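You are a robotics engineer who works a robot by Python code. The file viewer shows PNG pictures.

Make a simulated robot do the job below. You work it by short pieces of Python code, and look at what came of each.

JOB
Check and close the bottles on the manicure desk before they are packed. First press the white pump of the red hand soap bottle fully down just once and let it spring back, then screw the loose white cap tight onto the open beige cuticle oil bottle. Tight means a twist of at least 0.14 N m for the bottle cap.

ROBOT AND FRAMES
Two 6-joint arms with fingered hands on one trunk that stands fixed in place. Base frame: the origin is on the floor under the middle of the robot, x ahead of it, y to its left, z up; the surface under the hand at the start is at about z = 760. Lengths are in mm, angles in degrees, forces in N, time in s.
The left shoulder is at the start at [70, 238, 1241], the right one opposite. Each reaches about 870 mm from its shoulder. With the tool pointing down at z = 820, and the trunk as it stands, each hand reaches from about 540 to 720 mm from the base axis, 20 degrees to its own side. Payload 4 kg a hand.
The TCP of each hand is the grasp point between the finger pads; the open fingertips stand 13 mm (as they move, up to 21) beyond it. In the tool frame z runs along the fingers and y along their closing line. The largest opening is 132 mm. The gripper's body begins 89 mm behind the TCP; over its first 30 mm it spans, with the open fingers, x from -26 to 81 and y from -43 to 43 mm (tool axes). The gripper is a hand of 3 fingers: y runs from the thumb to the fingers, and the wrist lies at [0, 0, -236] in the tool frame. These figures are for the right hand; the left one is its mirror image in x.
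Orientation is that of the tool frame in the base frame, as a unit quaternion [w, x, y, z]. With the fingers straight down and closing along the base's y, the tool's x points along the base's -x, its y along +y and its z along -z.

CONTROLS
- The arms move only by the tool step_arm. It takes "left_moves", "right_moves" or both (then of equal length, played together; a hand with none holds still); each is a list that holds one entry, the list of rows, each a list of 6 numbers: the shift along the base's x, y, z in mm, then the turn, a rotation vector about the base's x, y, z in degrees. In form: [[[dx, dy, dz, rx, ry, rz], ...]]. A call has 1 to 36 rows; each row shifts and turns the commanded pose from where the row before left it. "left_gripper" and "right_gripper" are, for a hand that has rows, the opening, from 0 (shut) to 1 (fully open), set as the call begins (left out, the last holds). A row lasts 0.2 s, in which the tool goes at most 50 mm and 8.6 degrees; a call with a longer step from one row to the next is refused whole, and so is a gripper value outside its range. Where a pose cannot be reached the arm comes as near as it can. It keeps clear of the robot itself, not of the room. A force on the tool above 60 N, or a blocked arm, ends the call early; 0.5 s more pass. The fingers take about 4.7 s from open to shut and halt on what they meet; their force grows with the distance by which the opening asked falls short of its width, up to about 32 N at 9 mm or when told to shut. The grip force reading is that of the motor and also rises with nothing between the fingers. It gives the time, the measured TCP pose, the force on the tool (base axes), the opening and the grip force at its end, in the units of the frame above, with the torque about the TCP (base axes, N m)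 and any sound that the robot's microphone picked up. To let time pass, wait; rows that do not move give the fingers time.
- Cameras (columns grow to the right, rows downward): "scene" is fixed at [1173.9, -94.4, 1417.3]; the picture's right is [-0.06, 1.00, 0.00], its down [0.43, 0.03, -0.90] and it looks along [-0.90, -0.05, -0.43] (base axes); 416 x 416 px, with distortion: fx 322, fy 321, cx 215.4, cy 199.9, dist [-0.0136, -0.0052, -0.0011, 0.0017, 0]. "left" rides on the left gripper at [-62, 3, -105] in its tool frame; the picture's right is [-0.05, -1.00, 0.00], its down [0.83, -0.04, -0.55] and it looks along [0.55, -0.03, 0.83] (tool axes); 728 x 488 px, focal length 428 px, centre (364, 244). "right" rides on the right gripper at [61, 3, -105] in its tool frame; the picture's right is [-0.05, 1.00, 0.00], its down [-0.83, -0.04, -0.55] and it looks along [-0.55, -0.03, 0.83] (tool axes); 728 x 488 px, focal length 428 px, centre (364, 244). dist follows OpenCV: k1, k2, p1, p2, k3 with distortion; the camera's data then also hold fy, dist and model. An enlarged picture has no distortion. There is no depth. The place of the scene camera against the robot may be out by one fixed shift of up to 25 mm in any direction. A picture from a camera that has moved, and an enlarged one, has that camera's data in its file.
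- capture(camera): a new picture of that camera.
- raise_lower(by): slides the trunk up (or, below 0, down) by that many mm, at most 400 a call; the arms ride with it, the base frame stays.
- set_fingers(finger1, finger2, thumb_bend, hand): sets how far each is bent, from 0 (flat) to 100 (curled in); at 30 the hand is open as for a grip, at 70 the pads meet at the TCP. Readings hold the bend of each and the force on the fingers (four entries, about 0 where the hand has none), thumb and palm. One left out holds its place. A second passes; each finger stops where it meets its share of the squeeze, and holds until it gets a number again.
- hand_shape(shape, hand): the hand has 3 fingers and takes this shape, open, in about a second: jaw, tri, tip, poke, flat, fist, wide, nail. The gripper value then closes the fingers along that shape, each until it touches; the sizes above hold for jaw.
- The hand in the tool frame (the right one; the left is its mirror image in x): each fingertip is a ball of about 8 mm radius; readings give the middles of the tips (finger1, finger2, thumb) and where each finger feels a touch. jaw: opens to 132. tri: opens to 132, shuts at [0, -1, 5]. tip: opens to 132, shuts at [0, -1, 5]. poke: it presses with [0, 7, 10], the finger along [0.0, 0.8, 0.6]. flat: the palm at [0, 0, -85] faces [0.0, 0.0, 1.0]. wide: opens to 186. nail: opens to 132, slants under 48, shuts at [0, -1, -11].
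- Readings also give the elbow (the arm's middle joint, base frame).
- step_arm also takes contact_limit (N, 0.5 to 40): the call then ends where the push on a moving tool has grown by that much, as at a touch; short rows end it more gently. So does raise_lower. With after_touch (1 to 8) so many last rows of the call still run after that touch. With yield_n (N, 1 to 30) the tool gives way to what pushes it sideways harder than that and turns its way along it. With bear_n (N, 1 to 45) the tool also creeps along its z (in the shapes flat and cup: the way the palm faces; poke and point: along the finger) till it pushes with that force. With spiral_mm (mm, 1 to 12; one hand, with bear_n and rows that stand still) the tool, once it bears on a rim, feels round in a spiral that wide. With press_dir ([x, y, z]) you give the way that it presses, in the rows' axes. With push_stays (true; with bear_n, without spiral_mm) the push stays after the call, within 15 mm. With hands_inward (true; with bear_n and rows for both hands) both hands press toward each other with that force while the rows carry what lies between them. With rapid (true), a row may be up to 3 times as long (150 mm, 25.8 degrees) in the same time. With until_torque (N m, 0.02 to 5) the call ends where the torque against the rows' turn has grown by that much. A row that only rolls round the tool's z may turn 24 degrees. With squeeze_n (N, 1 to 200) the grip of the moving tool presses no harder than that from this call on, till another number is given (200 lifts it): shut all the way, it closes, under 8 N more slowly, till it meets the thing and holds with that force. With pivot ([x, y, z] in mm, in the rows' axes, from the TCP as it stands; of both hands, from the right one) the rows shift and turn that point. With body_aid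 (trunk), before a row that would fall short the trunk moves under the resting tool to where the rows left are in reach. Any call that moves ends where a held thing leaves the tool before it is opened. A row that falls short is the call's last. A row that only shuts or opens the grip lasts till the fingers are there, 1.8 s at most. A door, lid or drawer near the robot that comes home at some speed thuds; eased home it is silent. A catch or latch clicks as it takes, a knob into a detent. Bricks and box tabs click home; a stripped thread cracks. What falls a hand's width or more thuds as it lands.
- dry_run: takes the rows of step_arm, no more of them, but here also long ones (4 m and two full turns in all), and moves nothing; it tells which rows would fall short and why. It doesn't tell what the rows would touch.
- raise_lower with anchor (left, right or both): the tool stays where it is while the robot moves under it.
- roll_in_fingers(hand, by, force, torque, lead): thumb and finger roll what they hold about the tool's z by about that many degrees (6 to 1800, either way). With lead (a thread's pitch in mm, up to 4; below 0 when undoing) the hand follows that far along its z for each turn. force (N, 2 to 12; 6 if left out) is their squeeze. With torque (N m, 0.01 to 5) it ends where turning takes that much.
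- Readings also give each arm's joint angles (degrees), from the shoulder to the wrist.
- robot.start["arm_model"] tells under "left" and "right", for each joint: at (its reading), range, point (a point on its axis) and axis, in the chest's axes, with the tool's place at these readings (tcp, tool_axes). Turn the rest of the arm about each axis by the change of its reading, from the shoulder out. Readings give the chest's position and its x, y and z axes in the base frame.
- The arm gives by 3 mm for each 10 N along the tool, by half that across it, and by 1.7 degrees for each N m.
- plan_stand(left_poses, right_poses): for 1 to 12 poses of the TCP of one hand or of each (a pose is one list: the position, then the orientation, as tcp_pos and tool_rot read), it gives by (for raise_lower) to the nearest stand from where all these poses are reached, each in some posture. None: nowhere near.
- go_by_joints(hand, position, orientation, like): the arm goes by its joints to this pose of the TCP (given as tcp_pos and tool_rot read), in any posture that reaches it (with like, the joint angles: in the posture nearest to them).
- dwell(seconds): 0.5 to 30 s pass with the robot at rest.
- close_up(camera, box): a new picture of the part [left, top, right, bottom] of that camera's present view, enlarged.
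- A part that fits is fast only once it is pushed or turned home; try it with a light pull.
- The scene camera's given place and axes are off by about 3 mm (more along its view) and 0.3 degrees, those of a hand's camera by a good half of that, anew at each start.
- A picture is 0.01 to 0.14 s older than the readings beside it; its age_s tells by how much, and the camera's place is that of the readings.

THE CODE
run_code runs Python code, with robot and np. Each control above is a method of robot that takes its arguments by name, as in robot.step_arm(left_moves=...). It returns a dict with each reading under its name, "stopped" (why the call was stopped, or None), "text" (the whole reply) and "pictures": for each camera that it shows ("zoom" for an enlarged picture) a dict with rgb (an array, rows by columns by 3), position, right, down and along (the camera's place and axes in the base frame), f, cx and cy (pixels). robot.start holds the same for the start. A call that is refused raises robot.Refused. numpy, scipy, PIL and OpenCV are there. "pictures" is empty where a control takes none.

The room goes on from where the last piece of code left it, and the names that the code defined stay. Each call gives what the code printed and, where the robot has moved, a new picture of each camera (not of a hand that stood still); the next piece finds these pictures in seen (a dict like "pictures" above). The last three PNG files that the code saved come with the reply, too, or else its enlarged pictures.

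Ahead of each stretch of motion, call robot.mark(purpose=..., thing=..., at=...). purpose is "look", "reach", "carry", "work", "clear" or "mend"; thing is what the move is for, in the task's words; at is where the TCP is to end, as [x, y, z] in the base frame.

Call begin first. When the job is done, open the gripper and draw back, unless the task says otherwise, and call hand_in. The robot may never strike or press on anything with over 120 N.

Request:
begin()

```text
The code runs in /workdir/runs/start0.
time: 0.0
left_tcp_pos: [313.0, 325.7, 1101.1]
left_tool_rot: [-0.001, 0.0, 1.0, 0.0]
left_contact_force: [-0.4, 0.4, 0.5]
left_wrist_torque: [0.03, 0.03, -0.02]
left_opening: 131.7
left_grip_force: 0.1
left_shape: jaw
left_bend: [30.0, 30.0, 30.0]
left_finger forces: [0.0, 0.0, 0.1, 0.0, 0.0, 0.0]
left_fingertips: [[-12.0, 74.0, 4.8], [12.4, 74.4, 5.4], [0.0, -74.8, 4.3]]
left_joint angles: [11.7, 117.3, 0.0, 139.6, -62.9, 77.9, -46.1]
left_elbow: [68.6, 525.9, 1390.8]
right_tcp_pos: [324.8, -425.5, 1197.9]
right_tool_rot: [-0.001, 0.0, 1.0, 0.0]
right_contact_force: [0.1, -0.5, -0.9]
right_wrist_torque: [-0.01, 0.02, 0.02]
right_opening: 131.7
right_grip_force: 0.1
right_shape: jaw
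right_bend: [30.0, 30.0, 30.0]
right_finger forces: [0.0, 0.0, 0.0, 0.0, 0.0, 0.0]
right_fingertips: [[12.6, 74.2, 4.1], [-11.7, 74.4, 5.1], [-0.3, -74.6, 4.8]]
right_joint angles: [33.2, 97.0, 0.0, 119.8, -66.5, 115.2, 123.0]
right_elbow: [74.4, -558.3, 1288.5]
trunk travel left (down, up): [-687.0, 253.0]
chest position: [1.4, -0.7, 1240.5]
chest axes: [[1.0, 0.0004, -0.0013], [-0.0004, 1.0, 0.0002], [0.0013, -0.0002, 1.0]]
at 0 s; pictures: scene, right, left
```

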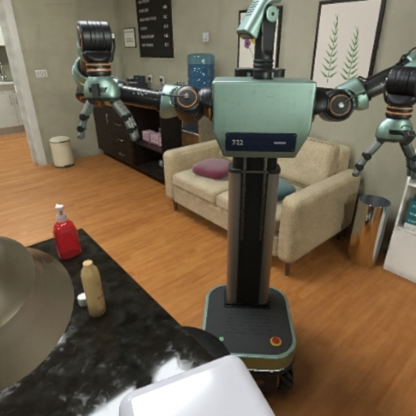

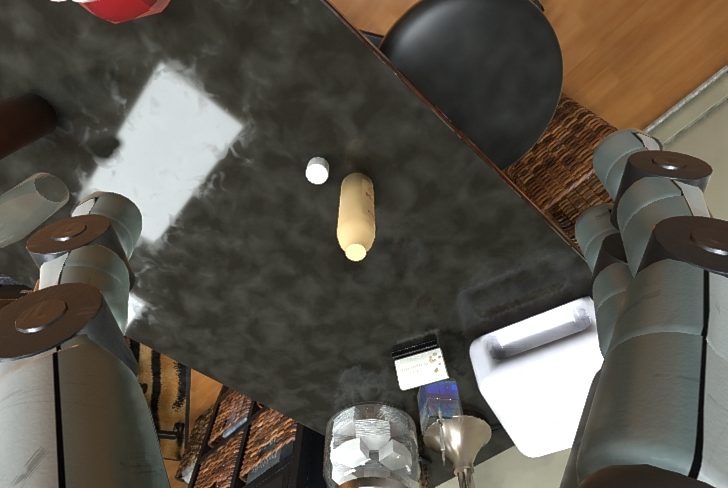

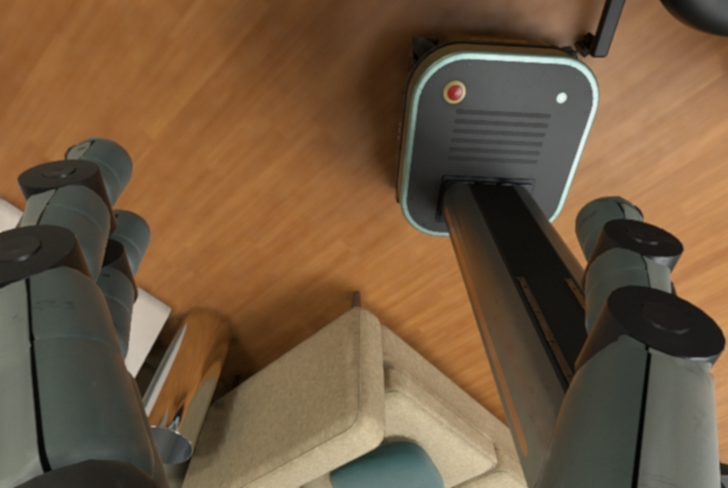

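```python
import json
from PIL import Image
for k,v in robot.start.items():
    if k not in('pictures','text'): print(k, v)
for c,p in robot.start['pictures'].items():
    print(c,{k:v for k,v in p.items() if k!='rgb'})
z1=robot.close_up(camera='scene',box=[30,190,120,280])
z2=robot.close_up(camera='scene',box=[50,245,130,325])
z3=robot.close_up(camera='right',box=[280,140,410,270])
for z in(z1,z2,z3):
    p=z['pictures']['zoom'];print(p['rgb'].shape,{k:v for k,v in p.items() if k!='rgb'})
```

```text
stopped None
time 0.0
left_tcp_pos [313.0, 325.7, 1101.1]
left_tool_rot [-0.001, 0.0, 1.0, 0.0]
left_contact_force [-0.4, 0.4, 0.5]
left_wrist_torque [0.03, 0.03, -0.02]
left_opening 131.7
left_grip_force 0.1
left_shape jaw
left_bend [30.0, 30.0, 30.0]
left_finger forces [0.0, 0.0, 0.1, 0.0, 0.0, 0.0]
left_fingertips [[-12.0, 74.0, 4.8], [12.4, 74.4, 5.4], [0.0, -74.8, 4.3]]
left_joint angles [11.7, 117.3, 0.0, 139.6, -62.9, 77.9, -46.1]
left_elbow [68.6, 525.9, 1390.8]
right_tcp_pos [324.8, -425.5, 1197.9]
right_tool_rot [-0.001, 0.0, 1.0, 0.0]
right_contact_force [0.1, -0.5, -0.9]
right_wrist_torque [-0.01, 0.02, 0.02]
right_opening 131.7
right_grip_force 0.1
right_shape jaw
right_bend [30.0, 30.0, 30.0]
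right_finger forces [0.0, 0.0, 0.0, 0.0, 0.0, 0.0]
right_fingertips [[12.6, 74.2, 4.1], [-11.7, 74.4, 5.1], [-0.3, -74.6, 4.8]]
right_joint angles [33.2, 97.0, 0.0, 119.8, -66.5, 115.2, 123.0]
right_elbow [74.4, -558.3, 1288.5]
trunk travel left (down, up) [-687.0, 253.0]
chest position [1.4, -0.7, 1240.5]
chest axes [[1.0, 0.0004, -0.0013], [-0.0004, 1.0, 0.0002], [0.0013, -0.0002, 1.0]]
arm_model {'left': {'at': [11.73, 117.27, 0.0, 139.64, -62.91, 77.86, -46.15], 'range': [[-66.0, 170.0], [-23.0, 147.0], [0.0, 0.0], [2.0, 144.0], [-164.0, 164.0], [-115.0, 115.0], [-172.0, 172.0]], 'point': [[68.4, 168.2, 0.5], [68.4, 238.0, 0.5], [59.4, 323.5, 43.6], [67.7, 522.9, 150.3], [159.4, 471.8, 142.5], [310.7, 326.5, 97.7], [310.8, 326.5, 42.7]], 'axis': [[0.0, -1.0, 0.0002], [0.9789, 0.0, 0.2045], [0.0, 0.0, 0.0], [0.1818, 0.458, -0.8702], [-0.7054, 0.6773, 0.2091], [0.6928, 0.7212, 0.001], [-0.0015, 0.0001, 1.0]], 'slides': [False, False, False, False, False, False, False], 'tcp': [311.1, 326.5, -138.7], 'tool_axes': [[-1.0, -0.0001, -0.0015], [-0.0001, 1.0, -0.0001], [0.0015, -0.0001, -1.0]]}, 'right': {'at': [33.23, 97.03, 0.0, 119.83, -66.49, 115.22, 123.01], 'range': [[-66.0, 170.0], [-23.0, 147.0], [0.0, 0.0], [2.0, 144.0], [-164.0, 164.0], [-115.0, 115.0], [-172.0, 172.0]], 'point': [[68.4, -167.6, 0.6], [68.4, -237.4, 0.6], [62.0, -332.8, 10.4], [71.9, -555.5, 49.9], [159.2, -531.4, 103.6], [321.9, -425.5, 194.9], [321.9, -425.6, 139.9]], 'axis': [[0.0, -1.0, 0.0002], [-0.8358, -0.0001, -0.5491], [0.0, 0.0, 0.0], [-0.545, 0.1225, 0.8295], [0.7585, 0.4937, 0.4254], [-0.5452, 0.8383, -0.001], [0.0, -0.0012, -1.0]], 'slides': [False, False, False, False, False, False, False], 'tcp': [321.9, -425.8, -41.5], 'tool_axes': [[-1.0, -0.0004, 0.0], [-0.0004, 1.0, -0.0012], [0.0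, -0.0012, -1.0]]}}
scene {'position': array([1173.9,  -94.4, 1417.3]), 'right': array([-0.0601,  0.9982,  0.    ]), 'down': array([ 0.4272,  0.0257, -0.9038]), 'along': array([-0.9022, -0.0543, -0.428 ]), 'f': 322.0, 'cx': 215.4, 'cy': 199.9, 'fy': 321.0, 'dist': array([-0.0136, -0.0052, -0.0011,  0.0017,  0.    ]), 'model': 'radial', 'age_s': 0.018}
right {'position': array([ 262.2, -422.3, 1302.3]), 'right': array([ 5.050e-02,  9.987e-01, -9.000e-04]), 'down': array([ 0.8323, -0.0416,  0.5529]), 'along': array([ 0.5521, -0.0286, -0.8332]), 'f': 428.0, 'cx': 364.0, 'cy': 244.0, 'age_s': 0.014}
left {'position': array([ 374.4,  329.8, 1205.2]), 'right': array([ 5.190e-02, -9.986e-01, -4.000e-04]), 'down': array([-0.8307, -0.0434,  0.555 ]), 'along': array([-0.5542, -0.0284, -0.8319]), 'f': 428.0, 'cx': 364.0, 'cy': 244.0, 'age_s': 0.026}
(416, 416, 3) {'position': array([1173.9,  -94.4, 1417.3]), 'right': array([-0.0601,  0.9982,  0.    ]), 'down': array([ 0.4272,  0.0257, -0.9038]), 'along': array([-0.9022, -0.0543, -0.428 ]), 'f': 1461.2, 'cx': 849.8, 'cy': 46.1, 'age_s': 0.018}
(416, 416, 3) {'position': array([1173.9,  -94.4, 1417.3]), 'right': array([-0.0601,  0.9982,  0.    ]), 'down': array([ 0.4272,  0.0257, -0.9038]), 'along': array([-0.9022, -0.0543, -0.428 ]), 'f': 1642.9, 'cx': 852.9, 'cy': -231.3, 'age_s': 0.018}
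(488, 728, 3) {'position': array([ 262.2, -422.3, 1302.3]), 'right': array([ 5.050e-02,  9.987e-01, -9.000e-04]), 'down': array([ 0.8323, -0.0416,  0.5529]), 'along': array([ 0.5521, -0.0286, -0.8332]), 'f': 1606.8, 'cx': 435.3, 'cy': 390.4, 'age_s': 0.014}
at 0 s; pictures: 002_zoom.png, 003_zoom.png, 004_zoom.png
```

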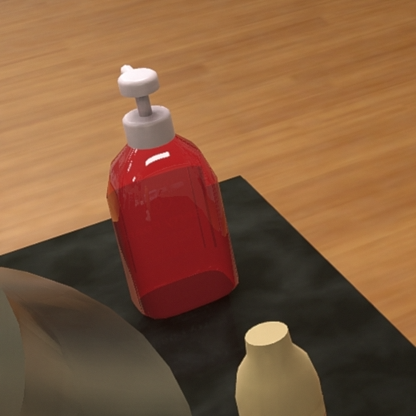

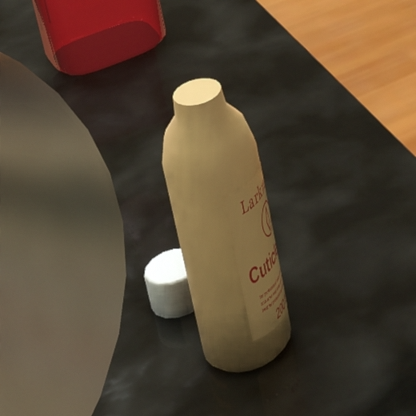

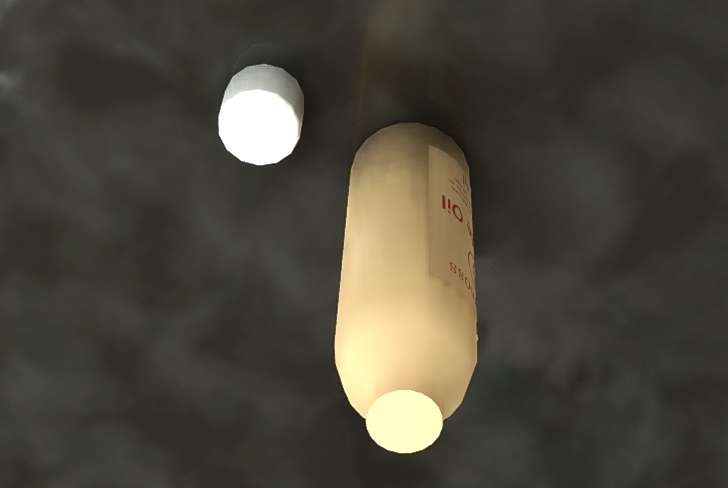

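```python
def ray(p,u,v):
    d=p['along']+p['right']*(u-p['cx'])/p['f']+p['down']*(v-p['cy'])/p.get('fy',p['f'])
    return np.array(p['position'],float),d/np.linalg.norm(d)
def tri(*rs):
    A=np.zeros((3,3));b=np.zeros(3)
    for o,d in rs:
        M=np.eye(3)-np.outer(d,d);A+=M;b+=M@o
    x=np.linalg.solve(A,b)
    return x.round(1),[round(float(np.linalg.norm(np.cross(x-o,d))),1) for o,d in rs]
def atz(r,z):
    o,d=r;return (o+d*(z-o[2])/d[2]).round(1)
def proj(p,X):
    v=np.array(X,float)-p['position'];w=v@p['along']
    return np.array([p['cx']+p['f']*(v@p['right'])/w,p['cy']+p.get('fy',p['f'])*(v@p['down'])/w])
S1,S2,R1=[z['pictures']['zoom'] for z in(z1,z2,z3)]
print('neck',tri(ray(S2,197,92),ray(R1,404.5,421)), tri(ray(S1,266.5,333),ray(R1,404.5,421)))
print('cap top',tri(ray(S2,170,266),ray(R1,260,127)))
print('cap bottom',atz(ray(R1,265,98),760))
print('bottle bottom',atz(ray(R1,409,175),760),atz(ray(S2,246,341),760))
print('soap bottom',atz(ray(S1,188,293),760))
for z in (900,920,940,950,960): print(z,atz(ray(S1,138,77),z))
z4=robot.close_up(camera='right',box=[0,0,240,160])
z5=robot.close_up(camera='scene',box=[0,200,216,416])
Image.fromarray(robot.start['pictures']['right']['rgb']).resize((1456,976),Image.LANCZOS).save('a.png')
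Image.fromarray(z4['pictures']['zoom']['rgb']).save('b.png')
Image.fromarray(z5['pictures']['zoom']['rgb']).resize((832,832),Image.LANCZOS).save('c.png')
```

```text
neck (array([ 526.9, -451.4,  923.5]), [7.2, 7.2]) (array([ 526.7, -451.3,  923.7]), [7.2, 7.2])
cap top (array([ 496.6, -503.5,  782.1]), [8.0, 8.0])
cap bottom [ 491.8 -496.   760. ]
bottle bottom [ 525.  -445.8  760. ] [ 526.9 -460.8  760. ]
soap bottom [ 265.2 -662.7  760. ]
900 [ 174.4 -719.2  900. ]
920 [ 213. -695.  920.]
940 [ 251.7 -670.9  940. ]
950 [ 271.  -658.8  950. ]
960 [ 290.3 -646.7  960. ]
at 0 s; pictures: a.png, b.png, c.png
```

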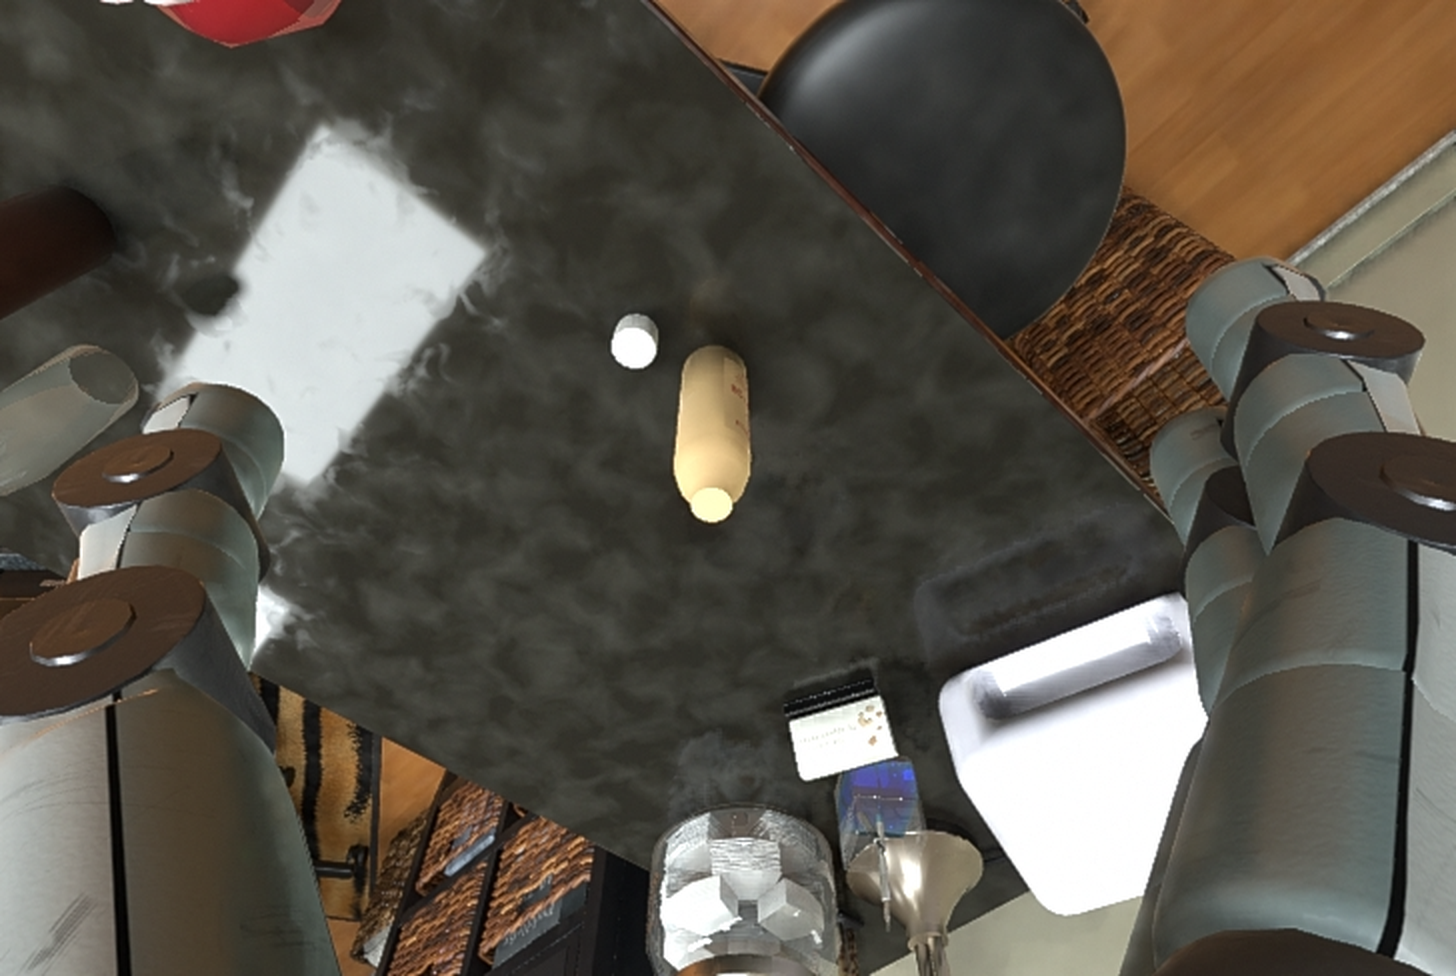

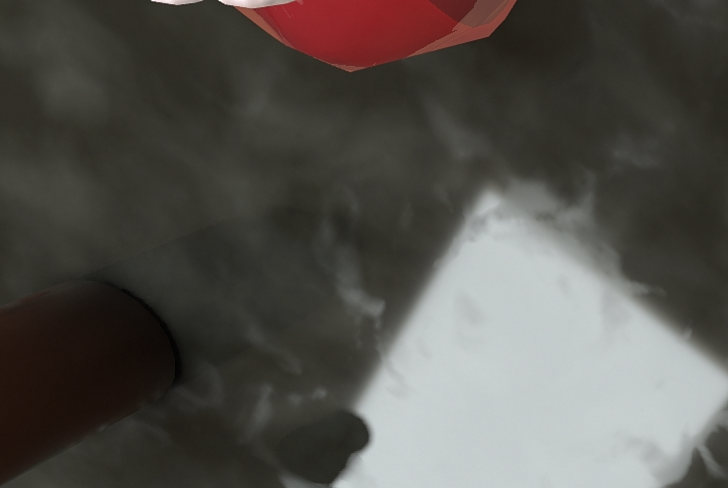

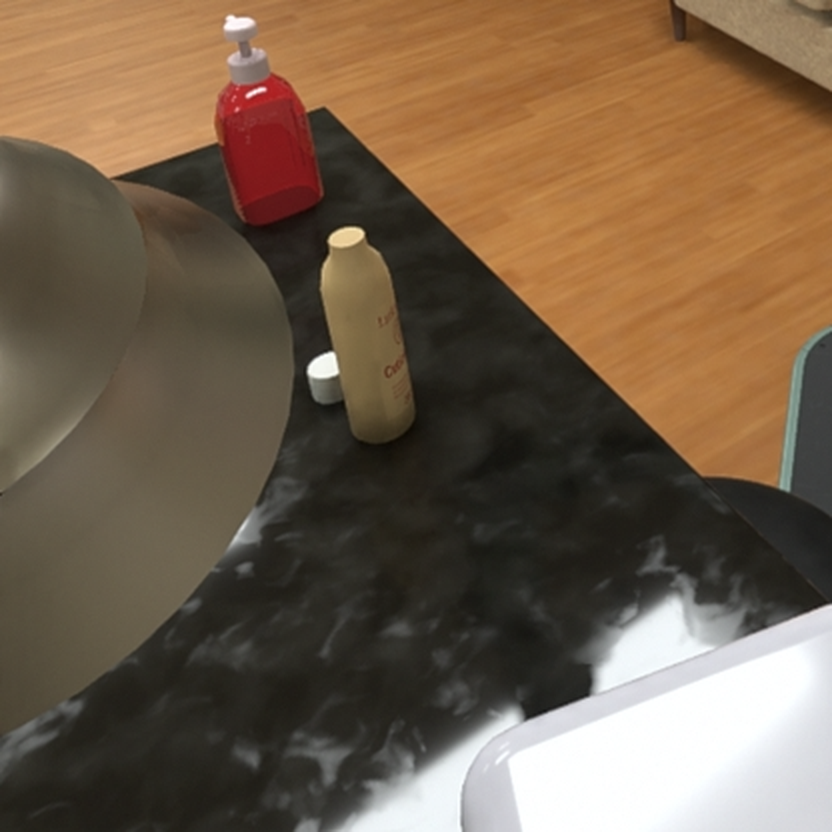

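```python
from scipy.spatial.transform import Rotation as Ro
from scipy.optimize import least_squares
R0=Ro.from_quat([0,1,0,0])
def Ryaw(a): return Ro.from_euler('z',a,degrees=True)*R0
def q(R):
    x,y,z,w=R.as_quat();return [w,x,y,z]
def Rq(qq): return Ro.from_quat([qq[1],qq[2],qq[3],qq[0]])
M=robot.start['arm_model']['right']
def fk(j,chest=np.array([1.4,-0.7,1240.5])):
    p=np.array(M['tcp'],float);R=np.array(M['tool_axes']).T;el=np.array(M['point'][3],float)
    for i in range(6,-1,-1):
        a=np.array(M['axis'][i],float)
        if not a.any(): continue
        T=Ro.from_rotvec(a/np.linalg.norm(a)*np.radians(j[i]-M['at'][i])).as_matrix();c=np.array(M['point'][i])
        p=c+T@(p-c);R=T@R
        if i<3: el=c+T@(el-c)
    return p+chest,R,el+chest
def ik(p,R,j0):
    def f(j):
        pp,RR,_=fk(j);return np.r_[pp-p,200*(Ro.from_matrix(RR)*R.inv()).as_rotvec(),j[2]]
    s=least_squares(f,j0);return s.x.round(1),round(s.cost,2),fk(s.x)[2].round()
j=np.array(M['at'])
for n,p,y in [('hover',[263,-647,1010],57),('press',[263,-647,940],57),('capabove',[493,-497,960],57),('cap',[493,-497,775],57),('neck',[526,-446,930],57)]:
    j,c,e=ik(np.array(p),Ryaw(y),j);print(n,j,c,e)
# can the left hand get to the bottle?
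for yaw in(-50,-70,-90):
    z=np.array([np.cos(np.radians(yaw)),np.sin(np.radians(yaw)),0]);x=np.array([0,0,-1.]);Rl=Ro.from_matrix(np.c_[x,np.cross(z,x),z])
    print(yaw,robot.plan_stand(left_poses=[[526,-446,830]+q(Rl)])['text'])
print(robot.dry_run(right_moves=[[[-62,-222,-188,0,0,57],[0,0,-70,0,0,0],[0,0,50,0,0,0],[230,150,-30,0,0,0],[0,0,-185,0,0,0]]])['text'])
P=robot.start['pictures']['right']
for n,uv in dict(edge1=(325,0),edge2=(585,260),brown=(35,115),vase=(48,192),lamp=(455,435)).items(): print(n,atz(ray(P,*uv),760))
```

```text
hover [ -1.6  90.   -0.   67.  -87.6 106.9  10.2] 3660.4 [ 100. -559. 1240.]
press [-16.6  90.   -0.   68.2 -82.1  92.   10.1] 3137.33 [  99. -559. 1233.]
capabove [-42.1 134.    0.   88.3 -44.9  49.2  31.4] 0.0 [ 241. -469. 1387.]
cap [-76.4 144.1   0.   73.1 -16.5  29.1  12.4] 0.0 [ 329. -426. 1273.]
neck [-51.6 146.2   0.   85.7 -31.1  42.1  29.4] 0.0 [ 297. -416. 1383.]
-50 by: None
-70 by: None
-90 by: None
right hand would fall short: row 1, 2, 3, 4, 5 (row 1: joint 5 at its end (1 is at the shoulder); short by 297.0 mm and 57.0 degrees; another posture of the arm reaches the last pose; with body_aid the robot looks for a place from which the rows are in reach)
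right fingertips at the last pose, as now bent (base frame): [[423.0, -468.0, 770.0], [436.0, -448.0, 770.0], [554.0, -539.0, 772.0]]
edge1 [ 296.7 -467.6  760. ]
edge2 [668.6 -98.4 760. ]
brown [ 404.6 -847.7  760. ]
vase [ 511.6 -880.9  760. ]
lamp [1125.8 -269.6  760. ]
at 0 s; pictures: scene
```

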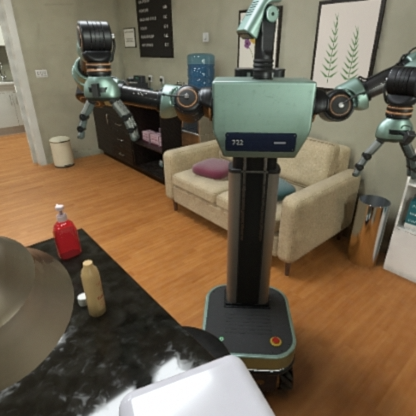

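```python
lo=np.array([r[0] for r in M['range']]);hi=np.array([r[1] for r in M['range']])
def allik(p,R,dz=0,n=14):
    out=[];rng=np.random.default_rng(0)
    for k in range(n):
        j0=lo+(hi-lo)*rng.random(7)
        j,c,e=ik(np.array(p)-[0,0,dz],R,j0)
        j=(j+180)%360-180
        if c<1 and np.all(j>=lo-.1) and np.all(j<=hi+.1) and not any(np.abs(j-o[0]).max()<3 for o in out): out.append((j.round(),e+[0,0,dz]))
    return out
np.set_printoptions(suppress=True,linewidth=160)
for dz in(0,70,140,250):
    print('== dz',dz)
    for n,p,y in [('hover',[263,-647,990],57),('press',[263,-647,940],57),('capabove',[493,-497,960],57),('cap',[493,-497,775],57),('neck',[526,-446,930],57)]:
        for j,e in allik(p,Ryaw(y),dz): print(n,j,e)
print(robot.plan_stand(right_poses=[[263,-647,990]+q(Ryaw(57)),[263,-647,940]+q(Ryaw(57))])['text'])
```

```text
== dz 0
capabove [-42. 134.   0.  88. -45.  49.  31.] [ 241. -469. 1387.]
capabove [ -42.  134.    0.   88.  135.  -49. -149.] [ 241. -469. 1387.]
cap [  19.   36.    0.   73.   34.  -95. -157.] [ 184. -426. 1006.]
cap [  19.   36.    0.   73. -146.   95.   23.] [ 184. -426. 1006.]
neck [ -52.  146.    0.   86.  149.  -42. -151.] [ 297. -416. 1383.]
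neck [-52. 146.   0.  86. -31.  42.  29.] [ 297. -416. 1383.]
== dz 70
capabove [  24.   43.    0.   85.   42. -110. -151.] [ 191. -458. 1110.]
capabove [-54. 137.   0.  85. -39.  40.  28.] [ 276. -458. 1424.]
capabove [ -54.  137.    0.   85.  141.  -40. -152.] [ 276. -458. 1424.]
cap [  21.   31.    0.   60.   29.  -85. -162.] [ 195. -403. 1065.]
cap [  21.   31.    0.   60. -151.   85.   18.] [ 195. -403. 1065.]
neck [  28.   32.    0.   81.   30. -110. -152.] [ 223. -406. 1083.]
neck [  28.   32.    0.   81. -150.  110.   28.] [ 223. -405. 1083.]
== dz 140
capabove [  20.   39.    0.   79.   37. -101. -154.] [ 184. -440. 1158.]
capabove [  20.   39.    0.   79. -143.  101.   26.] [ 184. -440. 1158.]
cap [  27.   26.    0.   40.   25.  -71. -168.] [ 227. -381. 1139.]
cap [  27.   26.    0.   40. -155.   71.   12.] [ 228. -381. 1139.]
neck [  25.   28.    0.   74.   26. -100. -155.] [ 215. -390. 1138.]
neck [  25.   28.    0.   74. -154.  100.   25.] [ 215. -390. 1138.]
== dz 250
press [ -28.   66.    0.   72. -104.   56.   12.] [  33. -530. 1361.]
capabove [  20.   31.    0.   62.   29.  -86. -161.] [ 194. -405. 1245.]
capabove [  20.   31.    0.   62. -151.   86.   19.] [ 194. -405. 1245.]
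neck [  27.   23.    0.   52.   20.  -82. -161.] [ 230. -362. 1241.]
neck [  27.   23.    0.   52. -160.   82.   19.] [ 230. -362. 1241.]
by: None
at 0 s; pictures: scene
```

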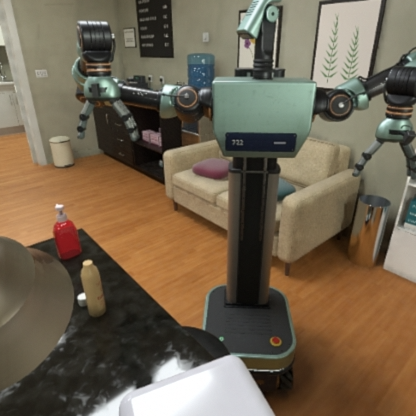

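```python
def Rtilt(yaw,t):
    return Ro.from_euler('z',yaw,degrees=True)*Ro.from_euler('y',t,degrees=True)*R0
for dz in(110,135):
  for yaw,t in((0,22),(0,27),(-20,22),(-20,27),(15,30)):
    print('== dz',dz,yaw,t,Rtilt(yaw,t).as_matrix()[:,2].round(2))
    for n,p in [('hover',[263,-647,1015]),('press',[263,-647,930])]:
        for j,e in allik(p,Rtilt(yaw,t),dz,n=16):
            if j[5]>0: print(n,j,e)
```

```text
== dz 110 0 22 [-0.37  0.   -0.93]
press [-54. 105.   0.  77. -68.  63.  75.] [ 152. -548. 1375.]
press [ -18.   75.    0.   77. -105.   91.   77.] [  74. -548. 1265.]
== dz 110 0 27 [-0.45  0.   -0.89]
press [  -6.   66.    0.   72. -118.  103.   73.] [  86. -532. 1221.]
press [-64. 114.   0.  72. -56.  62.  71.] [ 198. -532. 1380.]
== dz 110 -20 22 [-0.35  0.13 -0.93]
press [ -13.   73.    0.   69. -102.   94.   89.] [  78. -545. 1253.]
press [-59. 107.   0.  70. -52.  63.  82.] [ 166. -545. 1373.]
== dz 110 -20 27 [-0.43  0.16 -0.89]
hover [-23.  90.   0.  72. -82.  95.  91.] [  97. -559. 1339.]
press [  -1.   65.    0.   63. -114.  105.   85.] [  98. -529. 1216.]
== dz 110 15 30 [-0.48 -0.13 -0.87]
press [  -7.   65.    0.   78. -126.  105.   63.] [  83. -528. 1213.]
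press [-63. 115.   0.  78. -67.  60.  68.] [ 205. -528. 1386.]
== dz 135 0 22 [-0.37  0.   -0.93]
press [ -12.   68.    0.   73. -113.   93.   74.] [  74. -536. 1254.]
press [-66. 112.   0.  73. -56.  54.  71.] [ 190. -536. 1398.]
== dz 135 0 27 [-0.45  0.   -0.89]
hover [-34.  96.   0.  79. -83.  85.  79.] [ 112. -557. 1386.]
hover [-20.  84.   0.  79. -97.  96.  79.] [  87. -557. 1336.]
press [  -3.   62.    0.   68. -124.  103.   71.] [  92. -521. 1223.]
== dz 135 -20 22 [-0.35  0.13 -0.93]
press [  -8.   67.    0.   66. -109.   95.   87.] [  82. -533. 1248.]
== dz 135 -20 27 [-0.43  0.16 -0.89]
hover [-11.  78.   0.  70. -98. 103.  90.] [  87. -552. 1306.]
hover [-44. 102.   0.  70. -64.  80.  86.] [ 137. -552. 1403.]
press [   2.   61.    0.   59. -120.  104.   82.] [ 106. -518. 1222.]
== dz 135 15 30 [-0.48 -0.13 -0.87]
hover [ -18.   82.    0.   84. -106.   99.   70.] [  84. -556. 1325.]
hover [-36.  98.   0.  84. -89.  84.  72.] [ 120. -556. 1395.]
press [  -4.   60.    0.   74. -132.  104.   61.] [  87. -516. 1215.]
at 0 s; pictures: none, as the robot has not moved
```

```python
jd=np.array([0,60,0,70,-120,100,70.]);ju=np.array([-45,115,0,75,-60,70,70.])
for dz in(0,140):
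  for yaw in(-30,0,30,55):
    for t in ((30,35,40) if dz else (38,45)):
      s=f'dz {dz} yaw {yaw} t {t}: '
      for p in([263,-647,1005],[263,-647,930]):
        j,c,e=ik(np.array(p)-[0,0,dz],Rtilt(yaw,t),jd if dz else ju)
        s+=f' {j.round()} c{c:.0f} |'
      print(s)
```

```text
dz 0 yaw -30 t 38:  [-36. 107.   0.  60. -58. 105.  89.] c0 | [-59. 113.  -0.  55. -42.  92.  82.] c0 |
dz 0 yaw -30 t 45:  [-54. 115.   0.  50. -44. 107.  80.] c0 | [-76. 121.   0.  42. -29.  98.  73.] c0 |
dz 0 yaw 0 t 38:  [-23. 102.  -0.  78. -82. 107.  77.] c0 | [-46. 111.  -0.  74. -67.  88.  75.] c0 |
dz 0 yaw 0 t 45:  [-40. 114.  -0.  72. -69. 102.  73.] c0 | [-59. 120.   0.  67. -57.  88.  70.] c0 |
dz 0 yaw 30 t 38:  [ -10.   90.   -0.   92. -108.  117.   60.] c125 | [ -22.   90.    0.   92. -108.  103.   64.] c3 |
dz 0 yaw 30 t 45:  [ -12.   90.   -0.   94. -111.  119.   61.] c1 | [-43. 111.  -0.  90. -90.  88.  69.] c0 |
dz 0 yaw 55 t 38:  [ -12.   90.    0.  101. -118.  115.   46.] c905 | [ -25.   90.   -0.  102. -119.  101.   52.] c362 |
dz 0 yaw 55 t 45:  [ -15.   90.   -0.  105. -122.  117.   49.] c464 | [ -27.   90.    0.  105. -124.  104.   55.] c84 |
dz 140 yaw -30 t 30:  [   2.   69.    0.   60. -108.  111.   92.] c0 | [  11.   58.   -0.   48. -125.  108.   84.] c0 |
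dz 140 yaw -30 t 35:  [  13.   62.    0.   52. -122.  119.   86.] c0 | [  23.   53.    0.   35. -138.  111.   77.] c0 |
dz 140 yaw -30 t 40:  [  24.   57.    0.   42. -136.  124.   79.] c0 | [  42.   49.    0.   11. -158.  106.   68.] c4 |
dz 140 yaw 0 t 30:  [  -6.   71.    0.   75. -115.  109.   75.] c0 | [   2.   58.    0.   64. -132.  107.   68.] c0 |
dz 140 yaw 0 t 35:  [   4.   64.   -0.   70. -128.  118.   70.] c0 | [   9.   53.    0.   58. -142.  112.   63.] c0 |
dz 140 yaw 0 t 40:  [  11.   58.   -0.   65. -140.  124.   64.] c0 | [  16.   49.   -0.   51. -152.  115.   59.] c0 |
dz 140 yaw 30 t 30:  [ -30.   90.   -0.   90. -104.   87.   64.] c3 | [ -11.   62.    0.   82. -134.   99.   53.] c0 |
dz 140 yaw 30 t 35:  [ -14.   73.   -0.   89. -125.  106.   58.] c0 | [  -6.   56.   -0.   79. -144.  106.   50.] c0 |
dz 140 yaw 30 t 40:  [  -6.   64.   -0.   86. -138.  116.   53.] c0 | [  -1.   52.   -0.   76. -154.  111.   46.] c0 |
dz 140 yaw 55 t 30:  [ -33.   90.   -0.   97. -116.   85.   52.] c252 | [ -28.   74.    0.   94. -132.   84.   46.] c0 |
dz 140 yaw 55 t 35:  [ -34.   90.   -0.  100. -120.   87.   55.] c78 | [ -22.   65.    0.   94. -143.   93.   43.] c0 |
dz 140 yaw 55 t 40:  [ -35.   90.   -0.  102. -123.   89.   57.] c2 | [ -17.   58.   -0.   93. -154.  100.   39.] c0 |
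at 0 s; pictures: none, as the robot has not moved
```

```python
Rp=Rtilt(8,30)
jh,c,e=ik(np.array([263,-647,1008-140]),Rp,jd);print(jh,c)
j0=np.array(M['at'])
for s in np.linspace(0,1,11):
    p,R,e=fk(j0+(jh-j0)*s);print((p+[0,0,140]).round(),R[:,2].round(2),(e+[0,0,140]).round())
```

```text
[  -9.9   73.9    0.    79.3 -113.5  105.9   71.2] 0.0
[ 323. -427. 1339.] [ 0. -0. -1.] [  73. -556. 1430.]
[ 344. -444. 1318.] [-0.02  0.01 -1.  ] [  83. -558. 1419.]
[ 361. -464. 1293.] [-0.04  0.02 -1.  ] [  91. -558. 1406.]
[ 372. -485. 1264.] [-0.07  0.03 -1.  ] [  98. -559. 1392.]
[ 379. -508. 1231.] [-0.1   0.02 -0.99] [ 102. -558. 1378.]
[ 378. -531. 1195.] [-0.15  0.02 -0.99] [ 104. -558. 1362.]
[ 371. -555. 1157.] [-0.2   0.   -0.98] [ 104. -556. 1347.]
[ 356. -579. 1118.] [-0.26 -0.01 -0.96] [ 102. -555. 1332.]
[ 333. -603. 1079.] [-0.33 -0.03 -0.94] [  98. -552. 1317.]
[ 302. -625. 1042.] [-0.41 -0.05 -0.91] [  92. -549. 1302.]
[ 263. -647. 1008.] [-0.5  -0.07 -0.87] [  84. -546. 1288.]
at 0 s; pictures: none, as the robot has not moved
```

```python
def show(r,keys=('time','stopped','right_tcp_pos','right_tool_rot','right_contact_force','right_wrist_torque','right_opening','right_grip_force','right_bend','right_finger forces','right_fingertips','right_joint angles','chest position')):
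    global last
    last=r
    for k in keys: print(k,r.get(k))
robot.mark(purpose='reach',thing='white pump of the red hand soap bottle',at=[263,-647,1008])
r=robot.raise_lower(by=140)
r=robot.hand_shape(shape='poke',hand='right');show(r,('right_fingertips','right_bend','right_tcp_pos'))
r=robot.go_by_joints(hand='right',position=[263,-647,1008],orientation=q(Rp),like=[float(a) for a in jh]);show(r)
print(r['text'])
```

```text
right_fingertips [[11.9, 16.9, -18.0], [-11.5, 16.6, -17.6], [0.0, 24.9, -14.9]]
right_bend [72.0, 72.0, 100.0]
right_tcp_pos [326.3, -426.4, 1338.1]
time 6.9
stopped None
right_tcp_pos [262.8, -646.7, 1008.2]
right_tool_rot [-0.258, -0.068, 0.963, -0.02]
right_contact_force [0.0, -0.3, 0.0]
right_wrist_torque [-0.04, 0.0, 0.03]
right_opening 0.2
right_grip_force 0.1
right_bend [72.0, 72.0, 100.0]
right_finger forces [0.0, 0.0, 0.0, 0.1, 0.1, 0.1]
right_fingertips [[12.0, 19.0, -21.3], [-11.6, 18.9, -21.4], [0.7, 25.7, -19.3]]
right_joint angles [-11.8, 75.7, 0.0, 80.2, -111.4, 104.5, 72.1]
chest position [2.4, -0.3, 1379.8]
time: 6.9
left_tcp_pos: [313.3, 325.0, 1241.2]
left_tool_rot: [-0.001, 0.0, 1.0, 0.0]
left_contact_force: [-0.3, -0.2, -0.6]
left_wrist_torque: [0.0, 0.0, -0.03]
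left_opening: 131.7
left_grip_force: 0.1
left_shape: jaw
left_bend: [30.0, 30.0, 30.0]
left_finger forces: [0.0, 0.1, 0.0, 0.1, 0.0, 0.0]
left_fingertips: [[-12.0, 74.0, 4.8], [12.4, 74.4, 5.4], [0.0, -74.8, 4.3]]
left_joint angles: [11.8, 117.7, 0.0, 139.6, -62.6, 77.7, -46.3]
left_elbow: [68.1, 525.2, 1531.7]
right_tcp_pos: [262.8, -646.7, 1008.2]
right_tool_rot: [-0.258, -0.068, 0.963, -0.02]
right_contact_force: [0.0, -0.3, 0.0]
right_wrist_torque: [-0.04, 0.0, 0.03]
right_opening: 0.2
right_grip_force: 0.1
right_shape: poke
right_bend: [72.0, 72.0, 100.0]
right_finger forces: [0.0, 0.0, 0.0, 0.1, 0.1, 0.1]
right_fingertips: [[12.0, 19.0, -21.3], [-11.6, 18.9, -21.4], [0.7, 25.7, -19.3]]
right_joint angles: [-11.8, 75.7, 0.0, 80.2, -111.4, 104.5, 72.1]
right_elbow: [84.0, -546.0, 1295.4]
trunk travel left (down, up): [-827.0, 113.0]
chest position: [2.4, -0.3, 1379.8]
chest axes: [[1.0, 0.0, -0.0013], [0.0, 1.0, 0.0005], [0.0013, -0.0005, 1.0]]
at 7 s; pictures: scene, right, left
```

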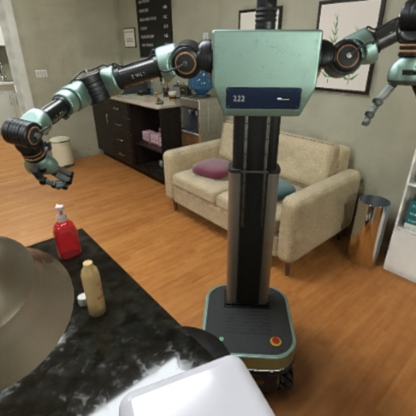

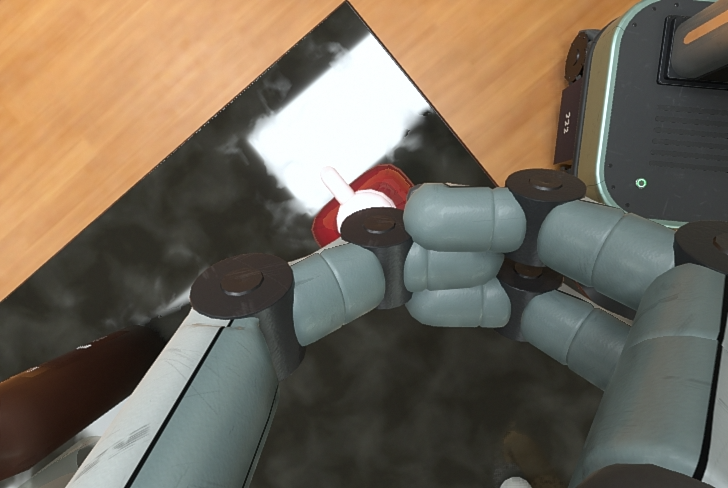

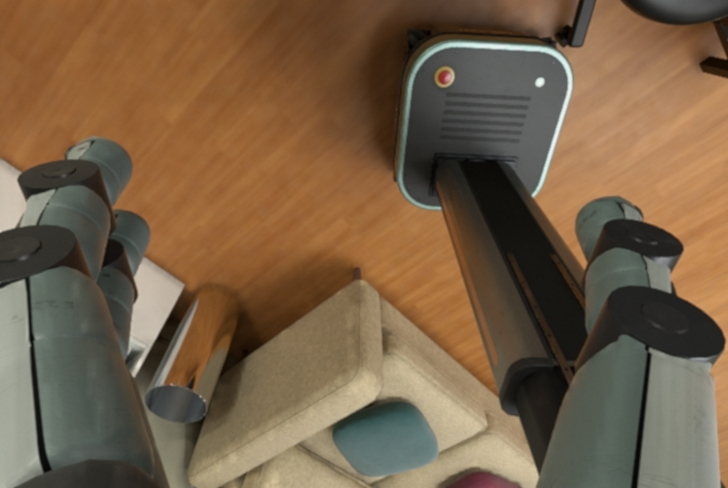

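```python
zs=robot.close_up(camera='scene',box=[15,140,105,230]);S3=zs['pictures']['zoom']
zr=robot.close_up(camera='right',box=[295,150,445,250]);R2=zr['pictures']['zoom']
Image.fromarray(S3['rgb']).resize((832,832),Image.LANCZOS).save('a.png')
Image.fromarray(R2['rgb']).save('b.png')
show(zr)
P2=seen['right']
print({k:v for k,v in R2.items() if k!='rgb'})
```

```text
time None
stopped None
right_tcp_pos None
right_tool_rot None
right_contact_force None
right_wrist_torque None
right_opening None
right_grip_force None
right_bend None
right_finger forces None
right_fingertips None
right_joint angles None
chest position None
{'position': array([ 260.6, -643.2, 1130. ]), 'right': array([-0.0956,  0.995 , -0.0291]), 'down': array([0.9931, 0.0973, 0.0656]), 'along': array([ 0.0681, -0.0226, -0.9974]), 'f': 2077.4, 'cx': 334.9, 'cy': 457.5, 'age_s': 0.045}
at 7 s; pictures: a.png, b.png
```

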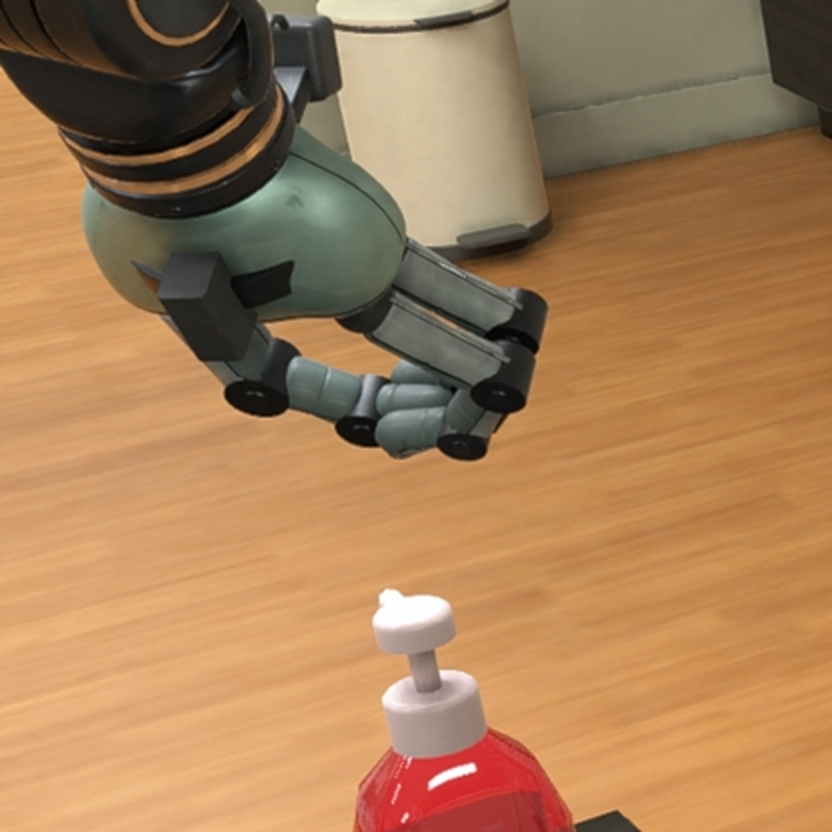

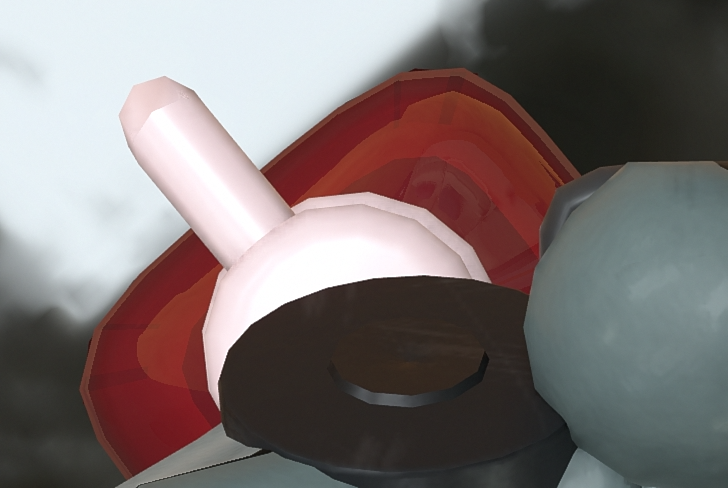

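```python
robot.mark(purpose='reach',thing='white pump of the red hand soap bottle',at=[263,-647,1008])
r=robot.hand_shape(shape='jaw',hand='right');show(r)
zs=robot.close_up(camera='scene',box=[15,140,105,230]);S4=zs['pictures']['zoom']
zr=robot.close_up(camera='right',box=[280,155,450,270]);R3=zr['pictures']['zoom']
zs=robot.close_up(camera='scene',box=[35,190,85,240]);S5=zs['pictures']['zoom']
Image.fromarray(S4['rgb']).resize((832,832),Image.LANCZOS).save('a.png')
Image.fromarray(R3['rgb']).save('b.png')
Image.fromarray(S5['rgb']).resize((832,832),Image.LANCZOS).save('c.png')
```

```text
time 7.8
stopped None
right_tcp_pos [262.8, -646.6, 1008.0]
right_tool_rot [-0.258, -0.067, 0.964, -0.019]
right_contact_force [-0.6, 0.0, -0.3]
right_wrist_torque [0.02, 0.01, -0.01]
right_opening 132.3
right_grip_force 0.1
right_bend [30.0, 30.0, 29.0]
right_finger forces [0.0, 0.1, 0.0, 0.0, 0.1, 0.1]
right_fingertips [[11.6, 74.4, 4.7], [-11.6, 73.8, 3.9], [-0.3, -76.1, 5.1]]
right_joint angles [-11.7, 75.7, 0.0, 80.1, -111.4, 104.5, 72.1]
chest position [2.4, -0.4, 1379.8]
at 8 s; pictures: scene, right, a.png, b.png, c.png
```

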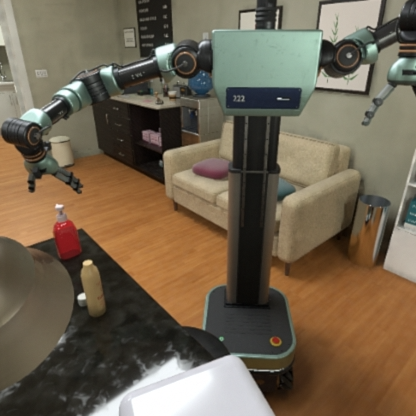

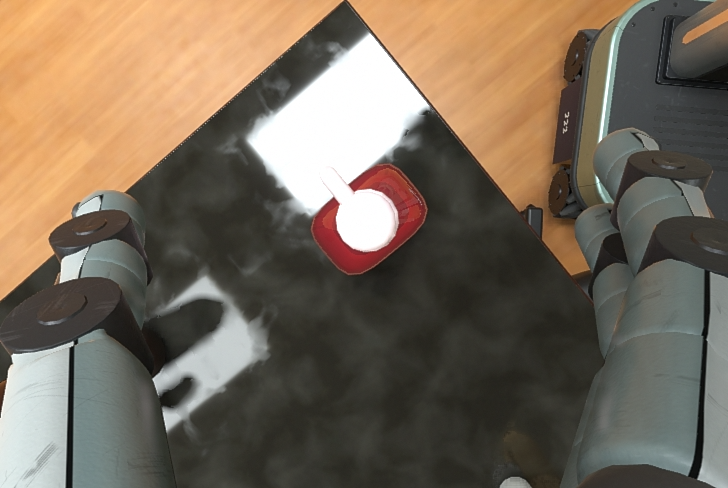

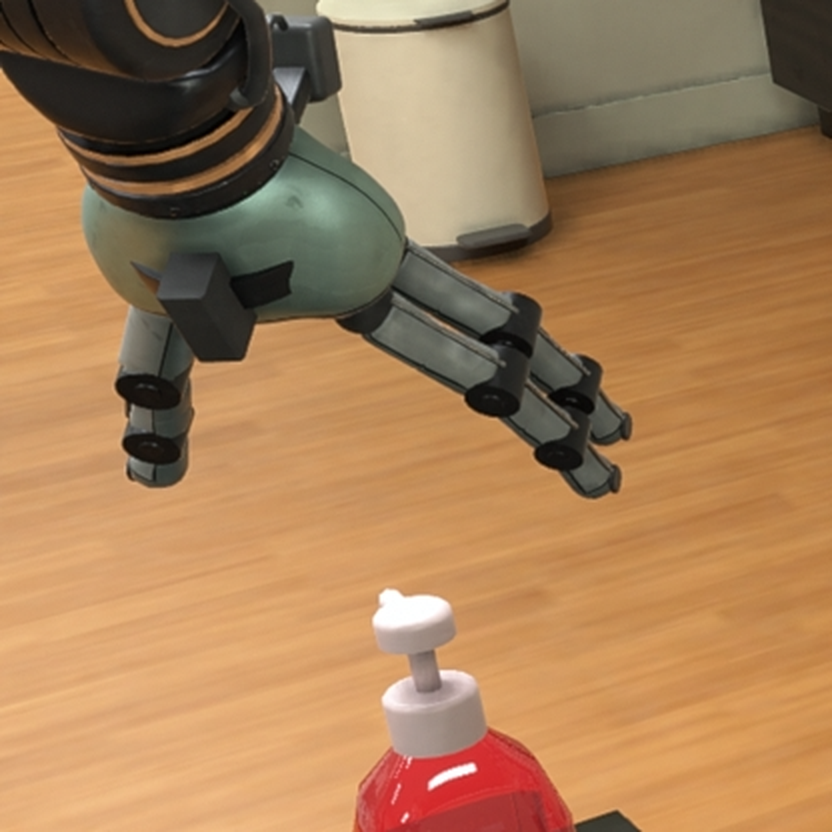

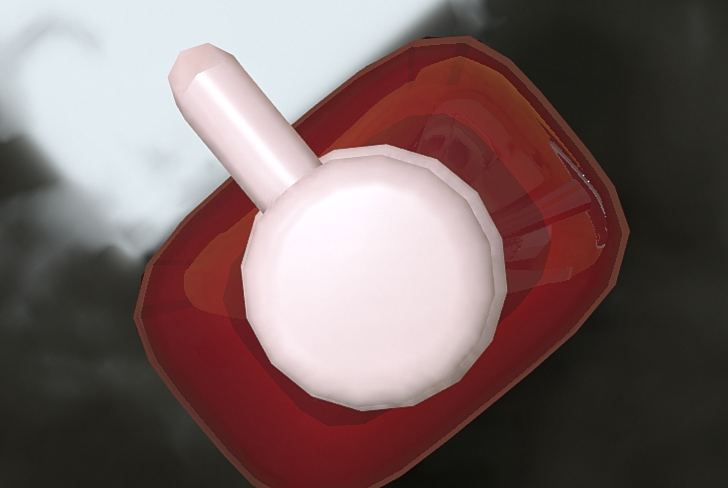

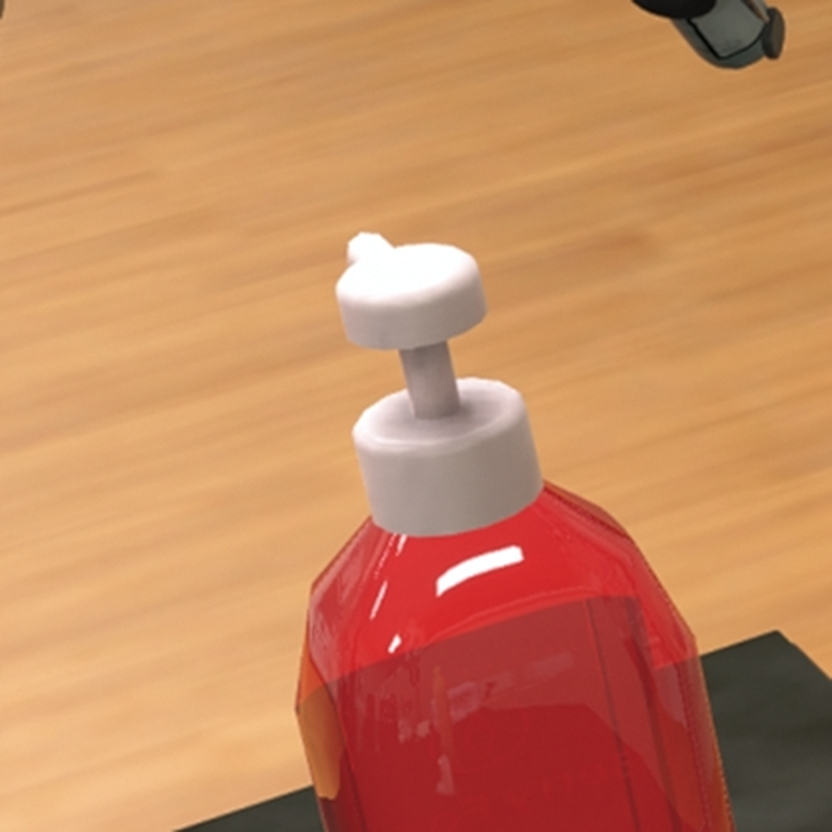

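```python
Rn=Rq(r['right_tool_rot']);tp=np.array(r['right_tcp_pos'])
tips=[tp+Rn.apply(t) for t in ([12,74.1,4.5],[-12,74.1,4.5],[0,-75.8,4.8])]
obs=[(606,421),(594,474),(158,463)]
rs=[ray(S4,u/2,v/2) for u,v in obs]
for t,(o,d) in zip(tips,rs):
    v=t-o;print(t.round(1),2*proj(S4,t).round(1),(v-d*(v@d)).round(1))
def dist2(a,b):
    n=np.cross(a[1],b[1]);return (a[0]-b[0])@n/np.linalg.norm(n)
pairs=[(ray(S2,197,92),ray(R1,404.5,421)),(ray(S5,409/2,275/2),ray(R3,367,281))]
def f(s):
    e=[]
    for t,(o,d) in zip(tips,rs):
        v=t-o-s;e+=list(v-d*(v@d))
    for a,b in pairs: e.append(dist2((a[0]+s,a[1]),b))
    return np.r_[e,s*0.05]
sh=least_squares(f,np.zeros(3)).x;print(sh,f(sh).round(1))
def sray(p,u,v):
    o,d=ray(p,u,v);return o+sh,d
head=tri(sray(S5,409/2,275/2),ray(R3,367,281));print('head',head)
print('neck',tri(sray(S2,197,92),ray(R1,404.5,421)))
print('cap',tri(sray(S2,170,266),ray(R1,260,127)))
vert=(head[0],np.array([0,0,1.]))
print('head underside',tri(sray(S5,417/2,316/2),vert),'collar top',tri(sray(S5,438/2,412/2),vert))
```

```text
[ 240.  -575.  1009.9] [650.2 430.4] [-4.7 13.  -5.3]
[ 260.6 -572.1  998. ] [639.2 484.8] [-4.5 13.1 -5.8]
[ 271. -722. 1004.] [206.6 470.6] [-6.4 12.4 -5.4]
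[-6.97149937 11.77366713 -6.26677211] [-0.   0.  -0.   0.2  0.1 -0.6 -0.2  0.   0.5 -0.1  0.  -0.3  0.6 -0.3]
head (array([ 263.3, -647.4,  943.5]), [0.0, 0.0])
neck (array([ 524.8, -444.7,  921.2]), [0.1, 0.1])
cap (array([ 494.3, -496.8,  780.1]), [0.7, 0.7])
head underside (array([ 263.4, -647.5,  934.4]), [0.2, 0.2]) collar top (array([ 263.5, -647.6,  912.8]), [0.3, 0.3])
at 8 s; pictures: none, as the robot has not moved
```

```python
cmd_p=np.array([263.,-647,1008]);cmd_R=Rp
def ease(n): 
    s=np.linspace(0,1,n+1);return s*s*(3-2*s)
def rows_from(ps,Rs):
    return [[float(a) for a in np.r_[ps[i+1]-ps[i],(Rs[i+1]*Rs[i].inv()).as_rotvec(degrees=True)]] for i in range(len(ps)-1)]
def go(p,R=None,n=6,hold=0,**kw):
    global cmd_p,cmd_R
    R=cmd_R if R is None else R;p=np.array(p,float);rv=(R*cmd_R.inv()).as_rotvec()
    s=ease(n);rows=rows_from([cmd_p+(p-cmd_p)*a for a in s],[Ro.from_rotvec(rv*a)*cmd_R for a in s])+[[0.]*6]*hold
    r=robot.step_arm(right_moves=[rows],**kw)
    if r['stopped']: cmd_p=np.array(r['right_tcp_pos']);cmd_R=Rq(r['right_tool_rot'])
    else: cmd_p,cmd_R=p,R
    return r
def wtips(r): return (np.array(r['right_tcp_pos'])+Rq(r['right_tool_rot']).apply(r['right_fingertips'])).round(1)
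H=np.array([263.3,-647.4,944.])
tgt=H+[0,0,8+12]-Rp.apply([0,-36,13])
robot.mark(purpose='reach',thing='white pump of the red hand soap bottle',at=tgt.round().tolist())
r=go(tgt,n=13,right_gripper=0.42);show(r);print(wtips(r))
zs=robot.close_up(camera='scene',box=[25,170,105,250]);S6=zs['pictures']['zoom']
Image.fromarray(S6['rgb']).resize((832,832),Image.LANCZOS).save('a.png')
```

```text
time 12.5
stopped None
right_tcp_pos [265.3, -609.8, 974.6]
right_tool_rot [-0.258, -0.067, 0.964, -0.019]
right_contact_force [0.5, -0.7, 0.0]
right_wrist_torque [-0.02, 0.0, 0.01]
right_opening 55.1
right_grip_force 0.0
right_bend [53.0, 53.0, 53.0]
right_finger forces [0.1, 0.1, 0.0, 0.0, 0.0, 0.1]
right_fingertips [[11.8, 35.5, 5.4], [-11.9, 35.1, 4.9], [0.0, -37.3, 3.7]]
right_joint angles [-10.0, 68.2, 0.0, 84.2, -117.9, 106.9, 76.1]
chest position [2.4, -0.3, 1379.8]
[[ 247.6 -576.4  975.7]
 [ 268.2 -574.   964.3]
 [ 268.7 -647.   971.5]]
at 13 s; pictures: scene, right, a.png
```

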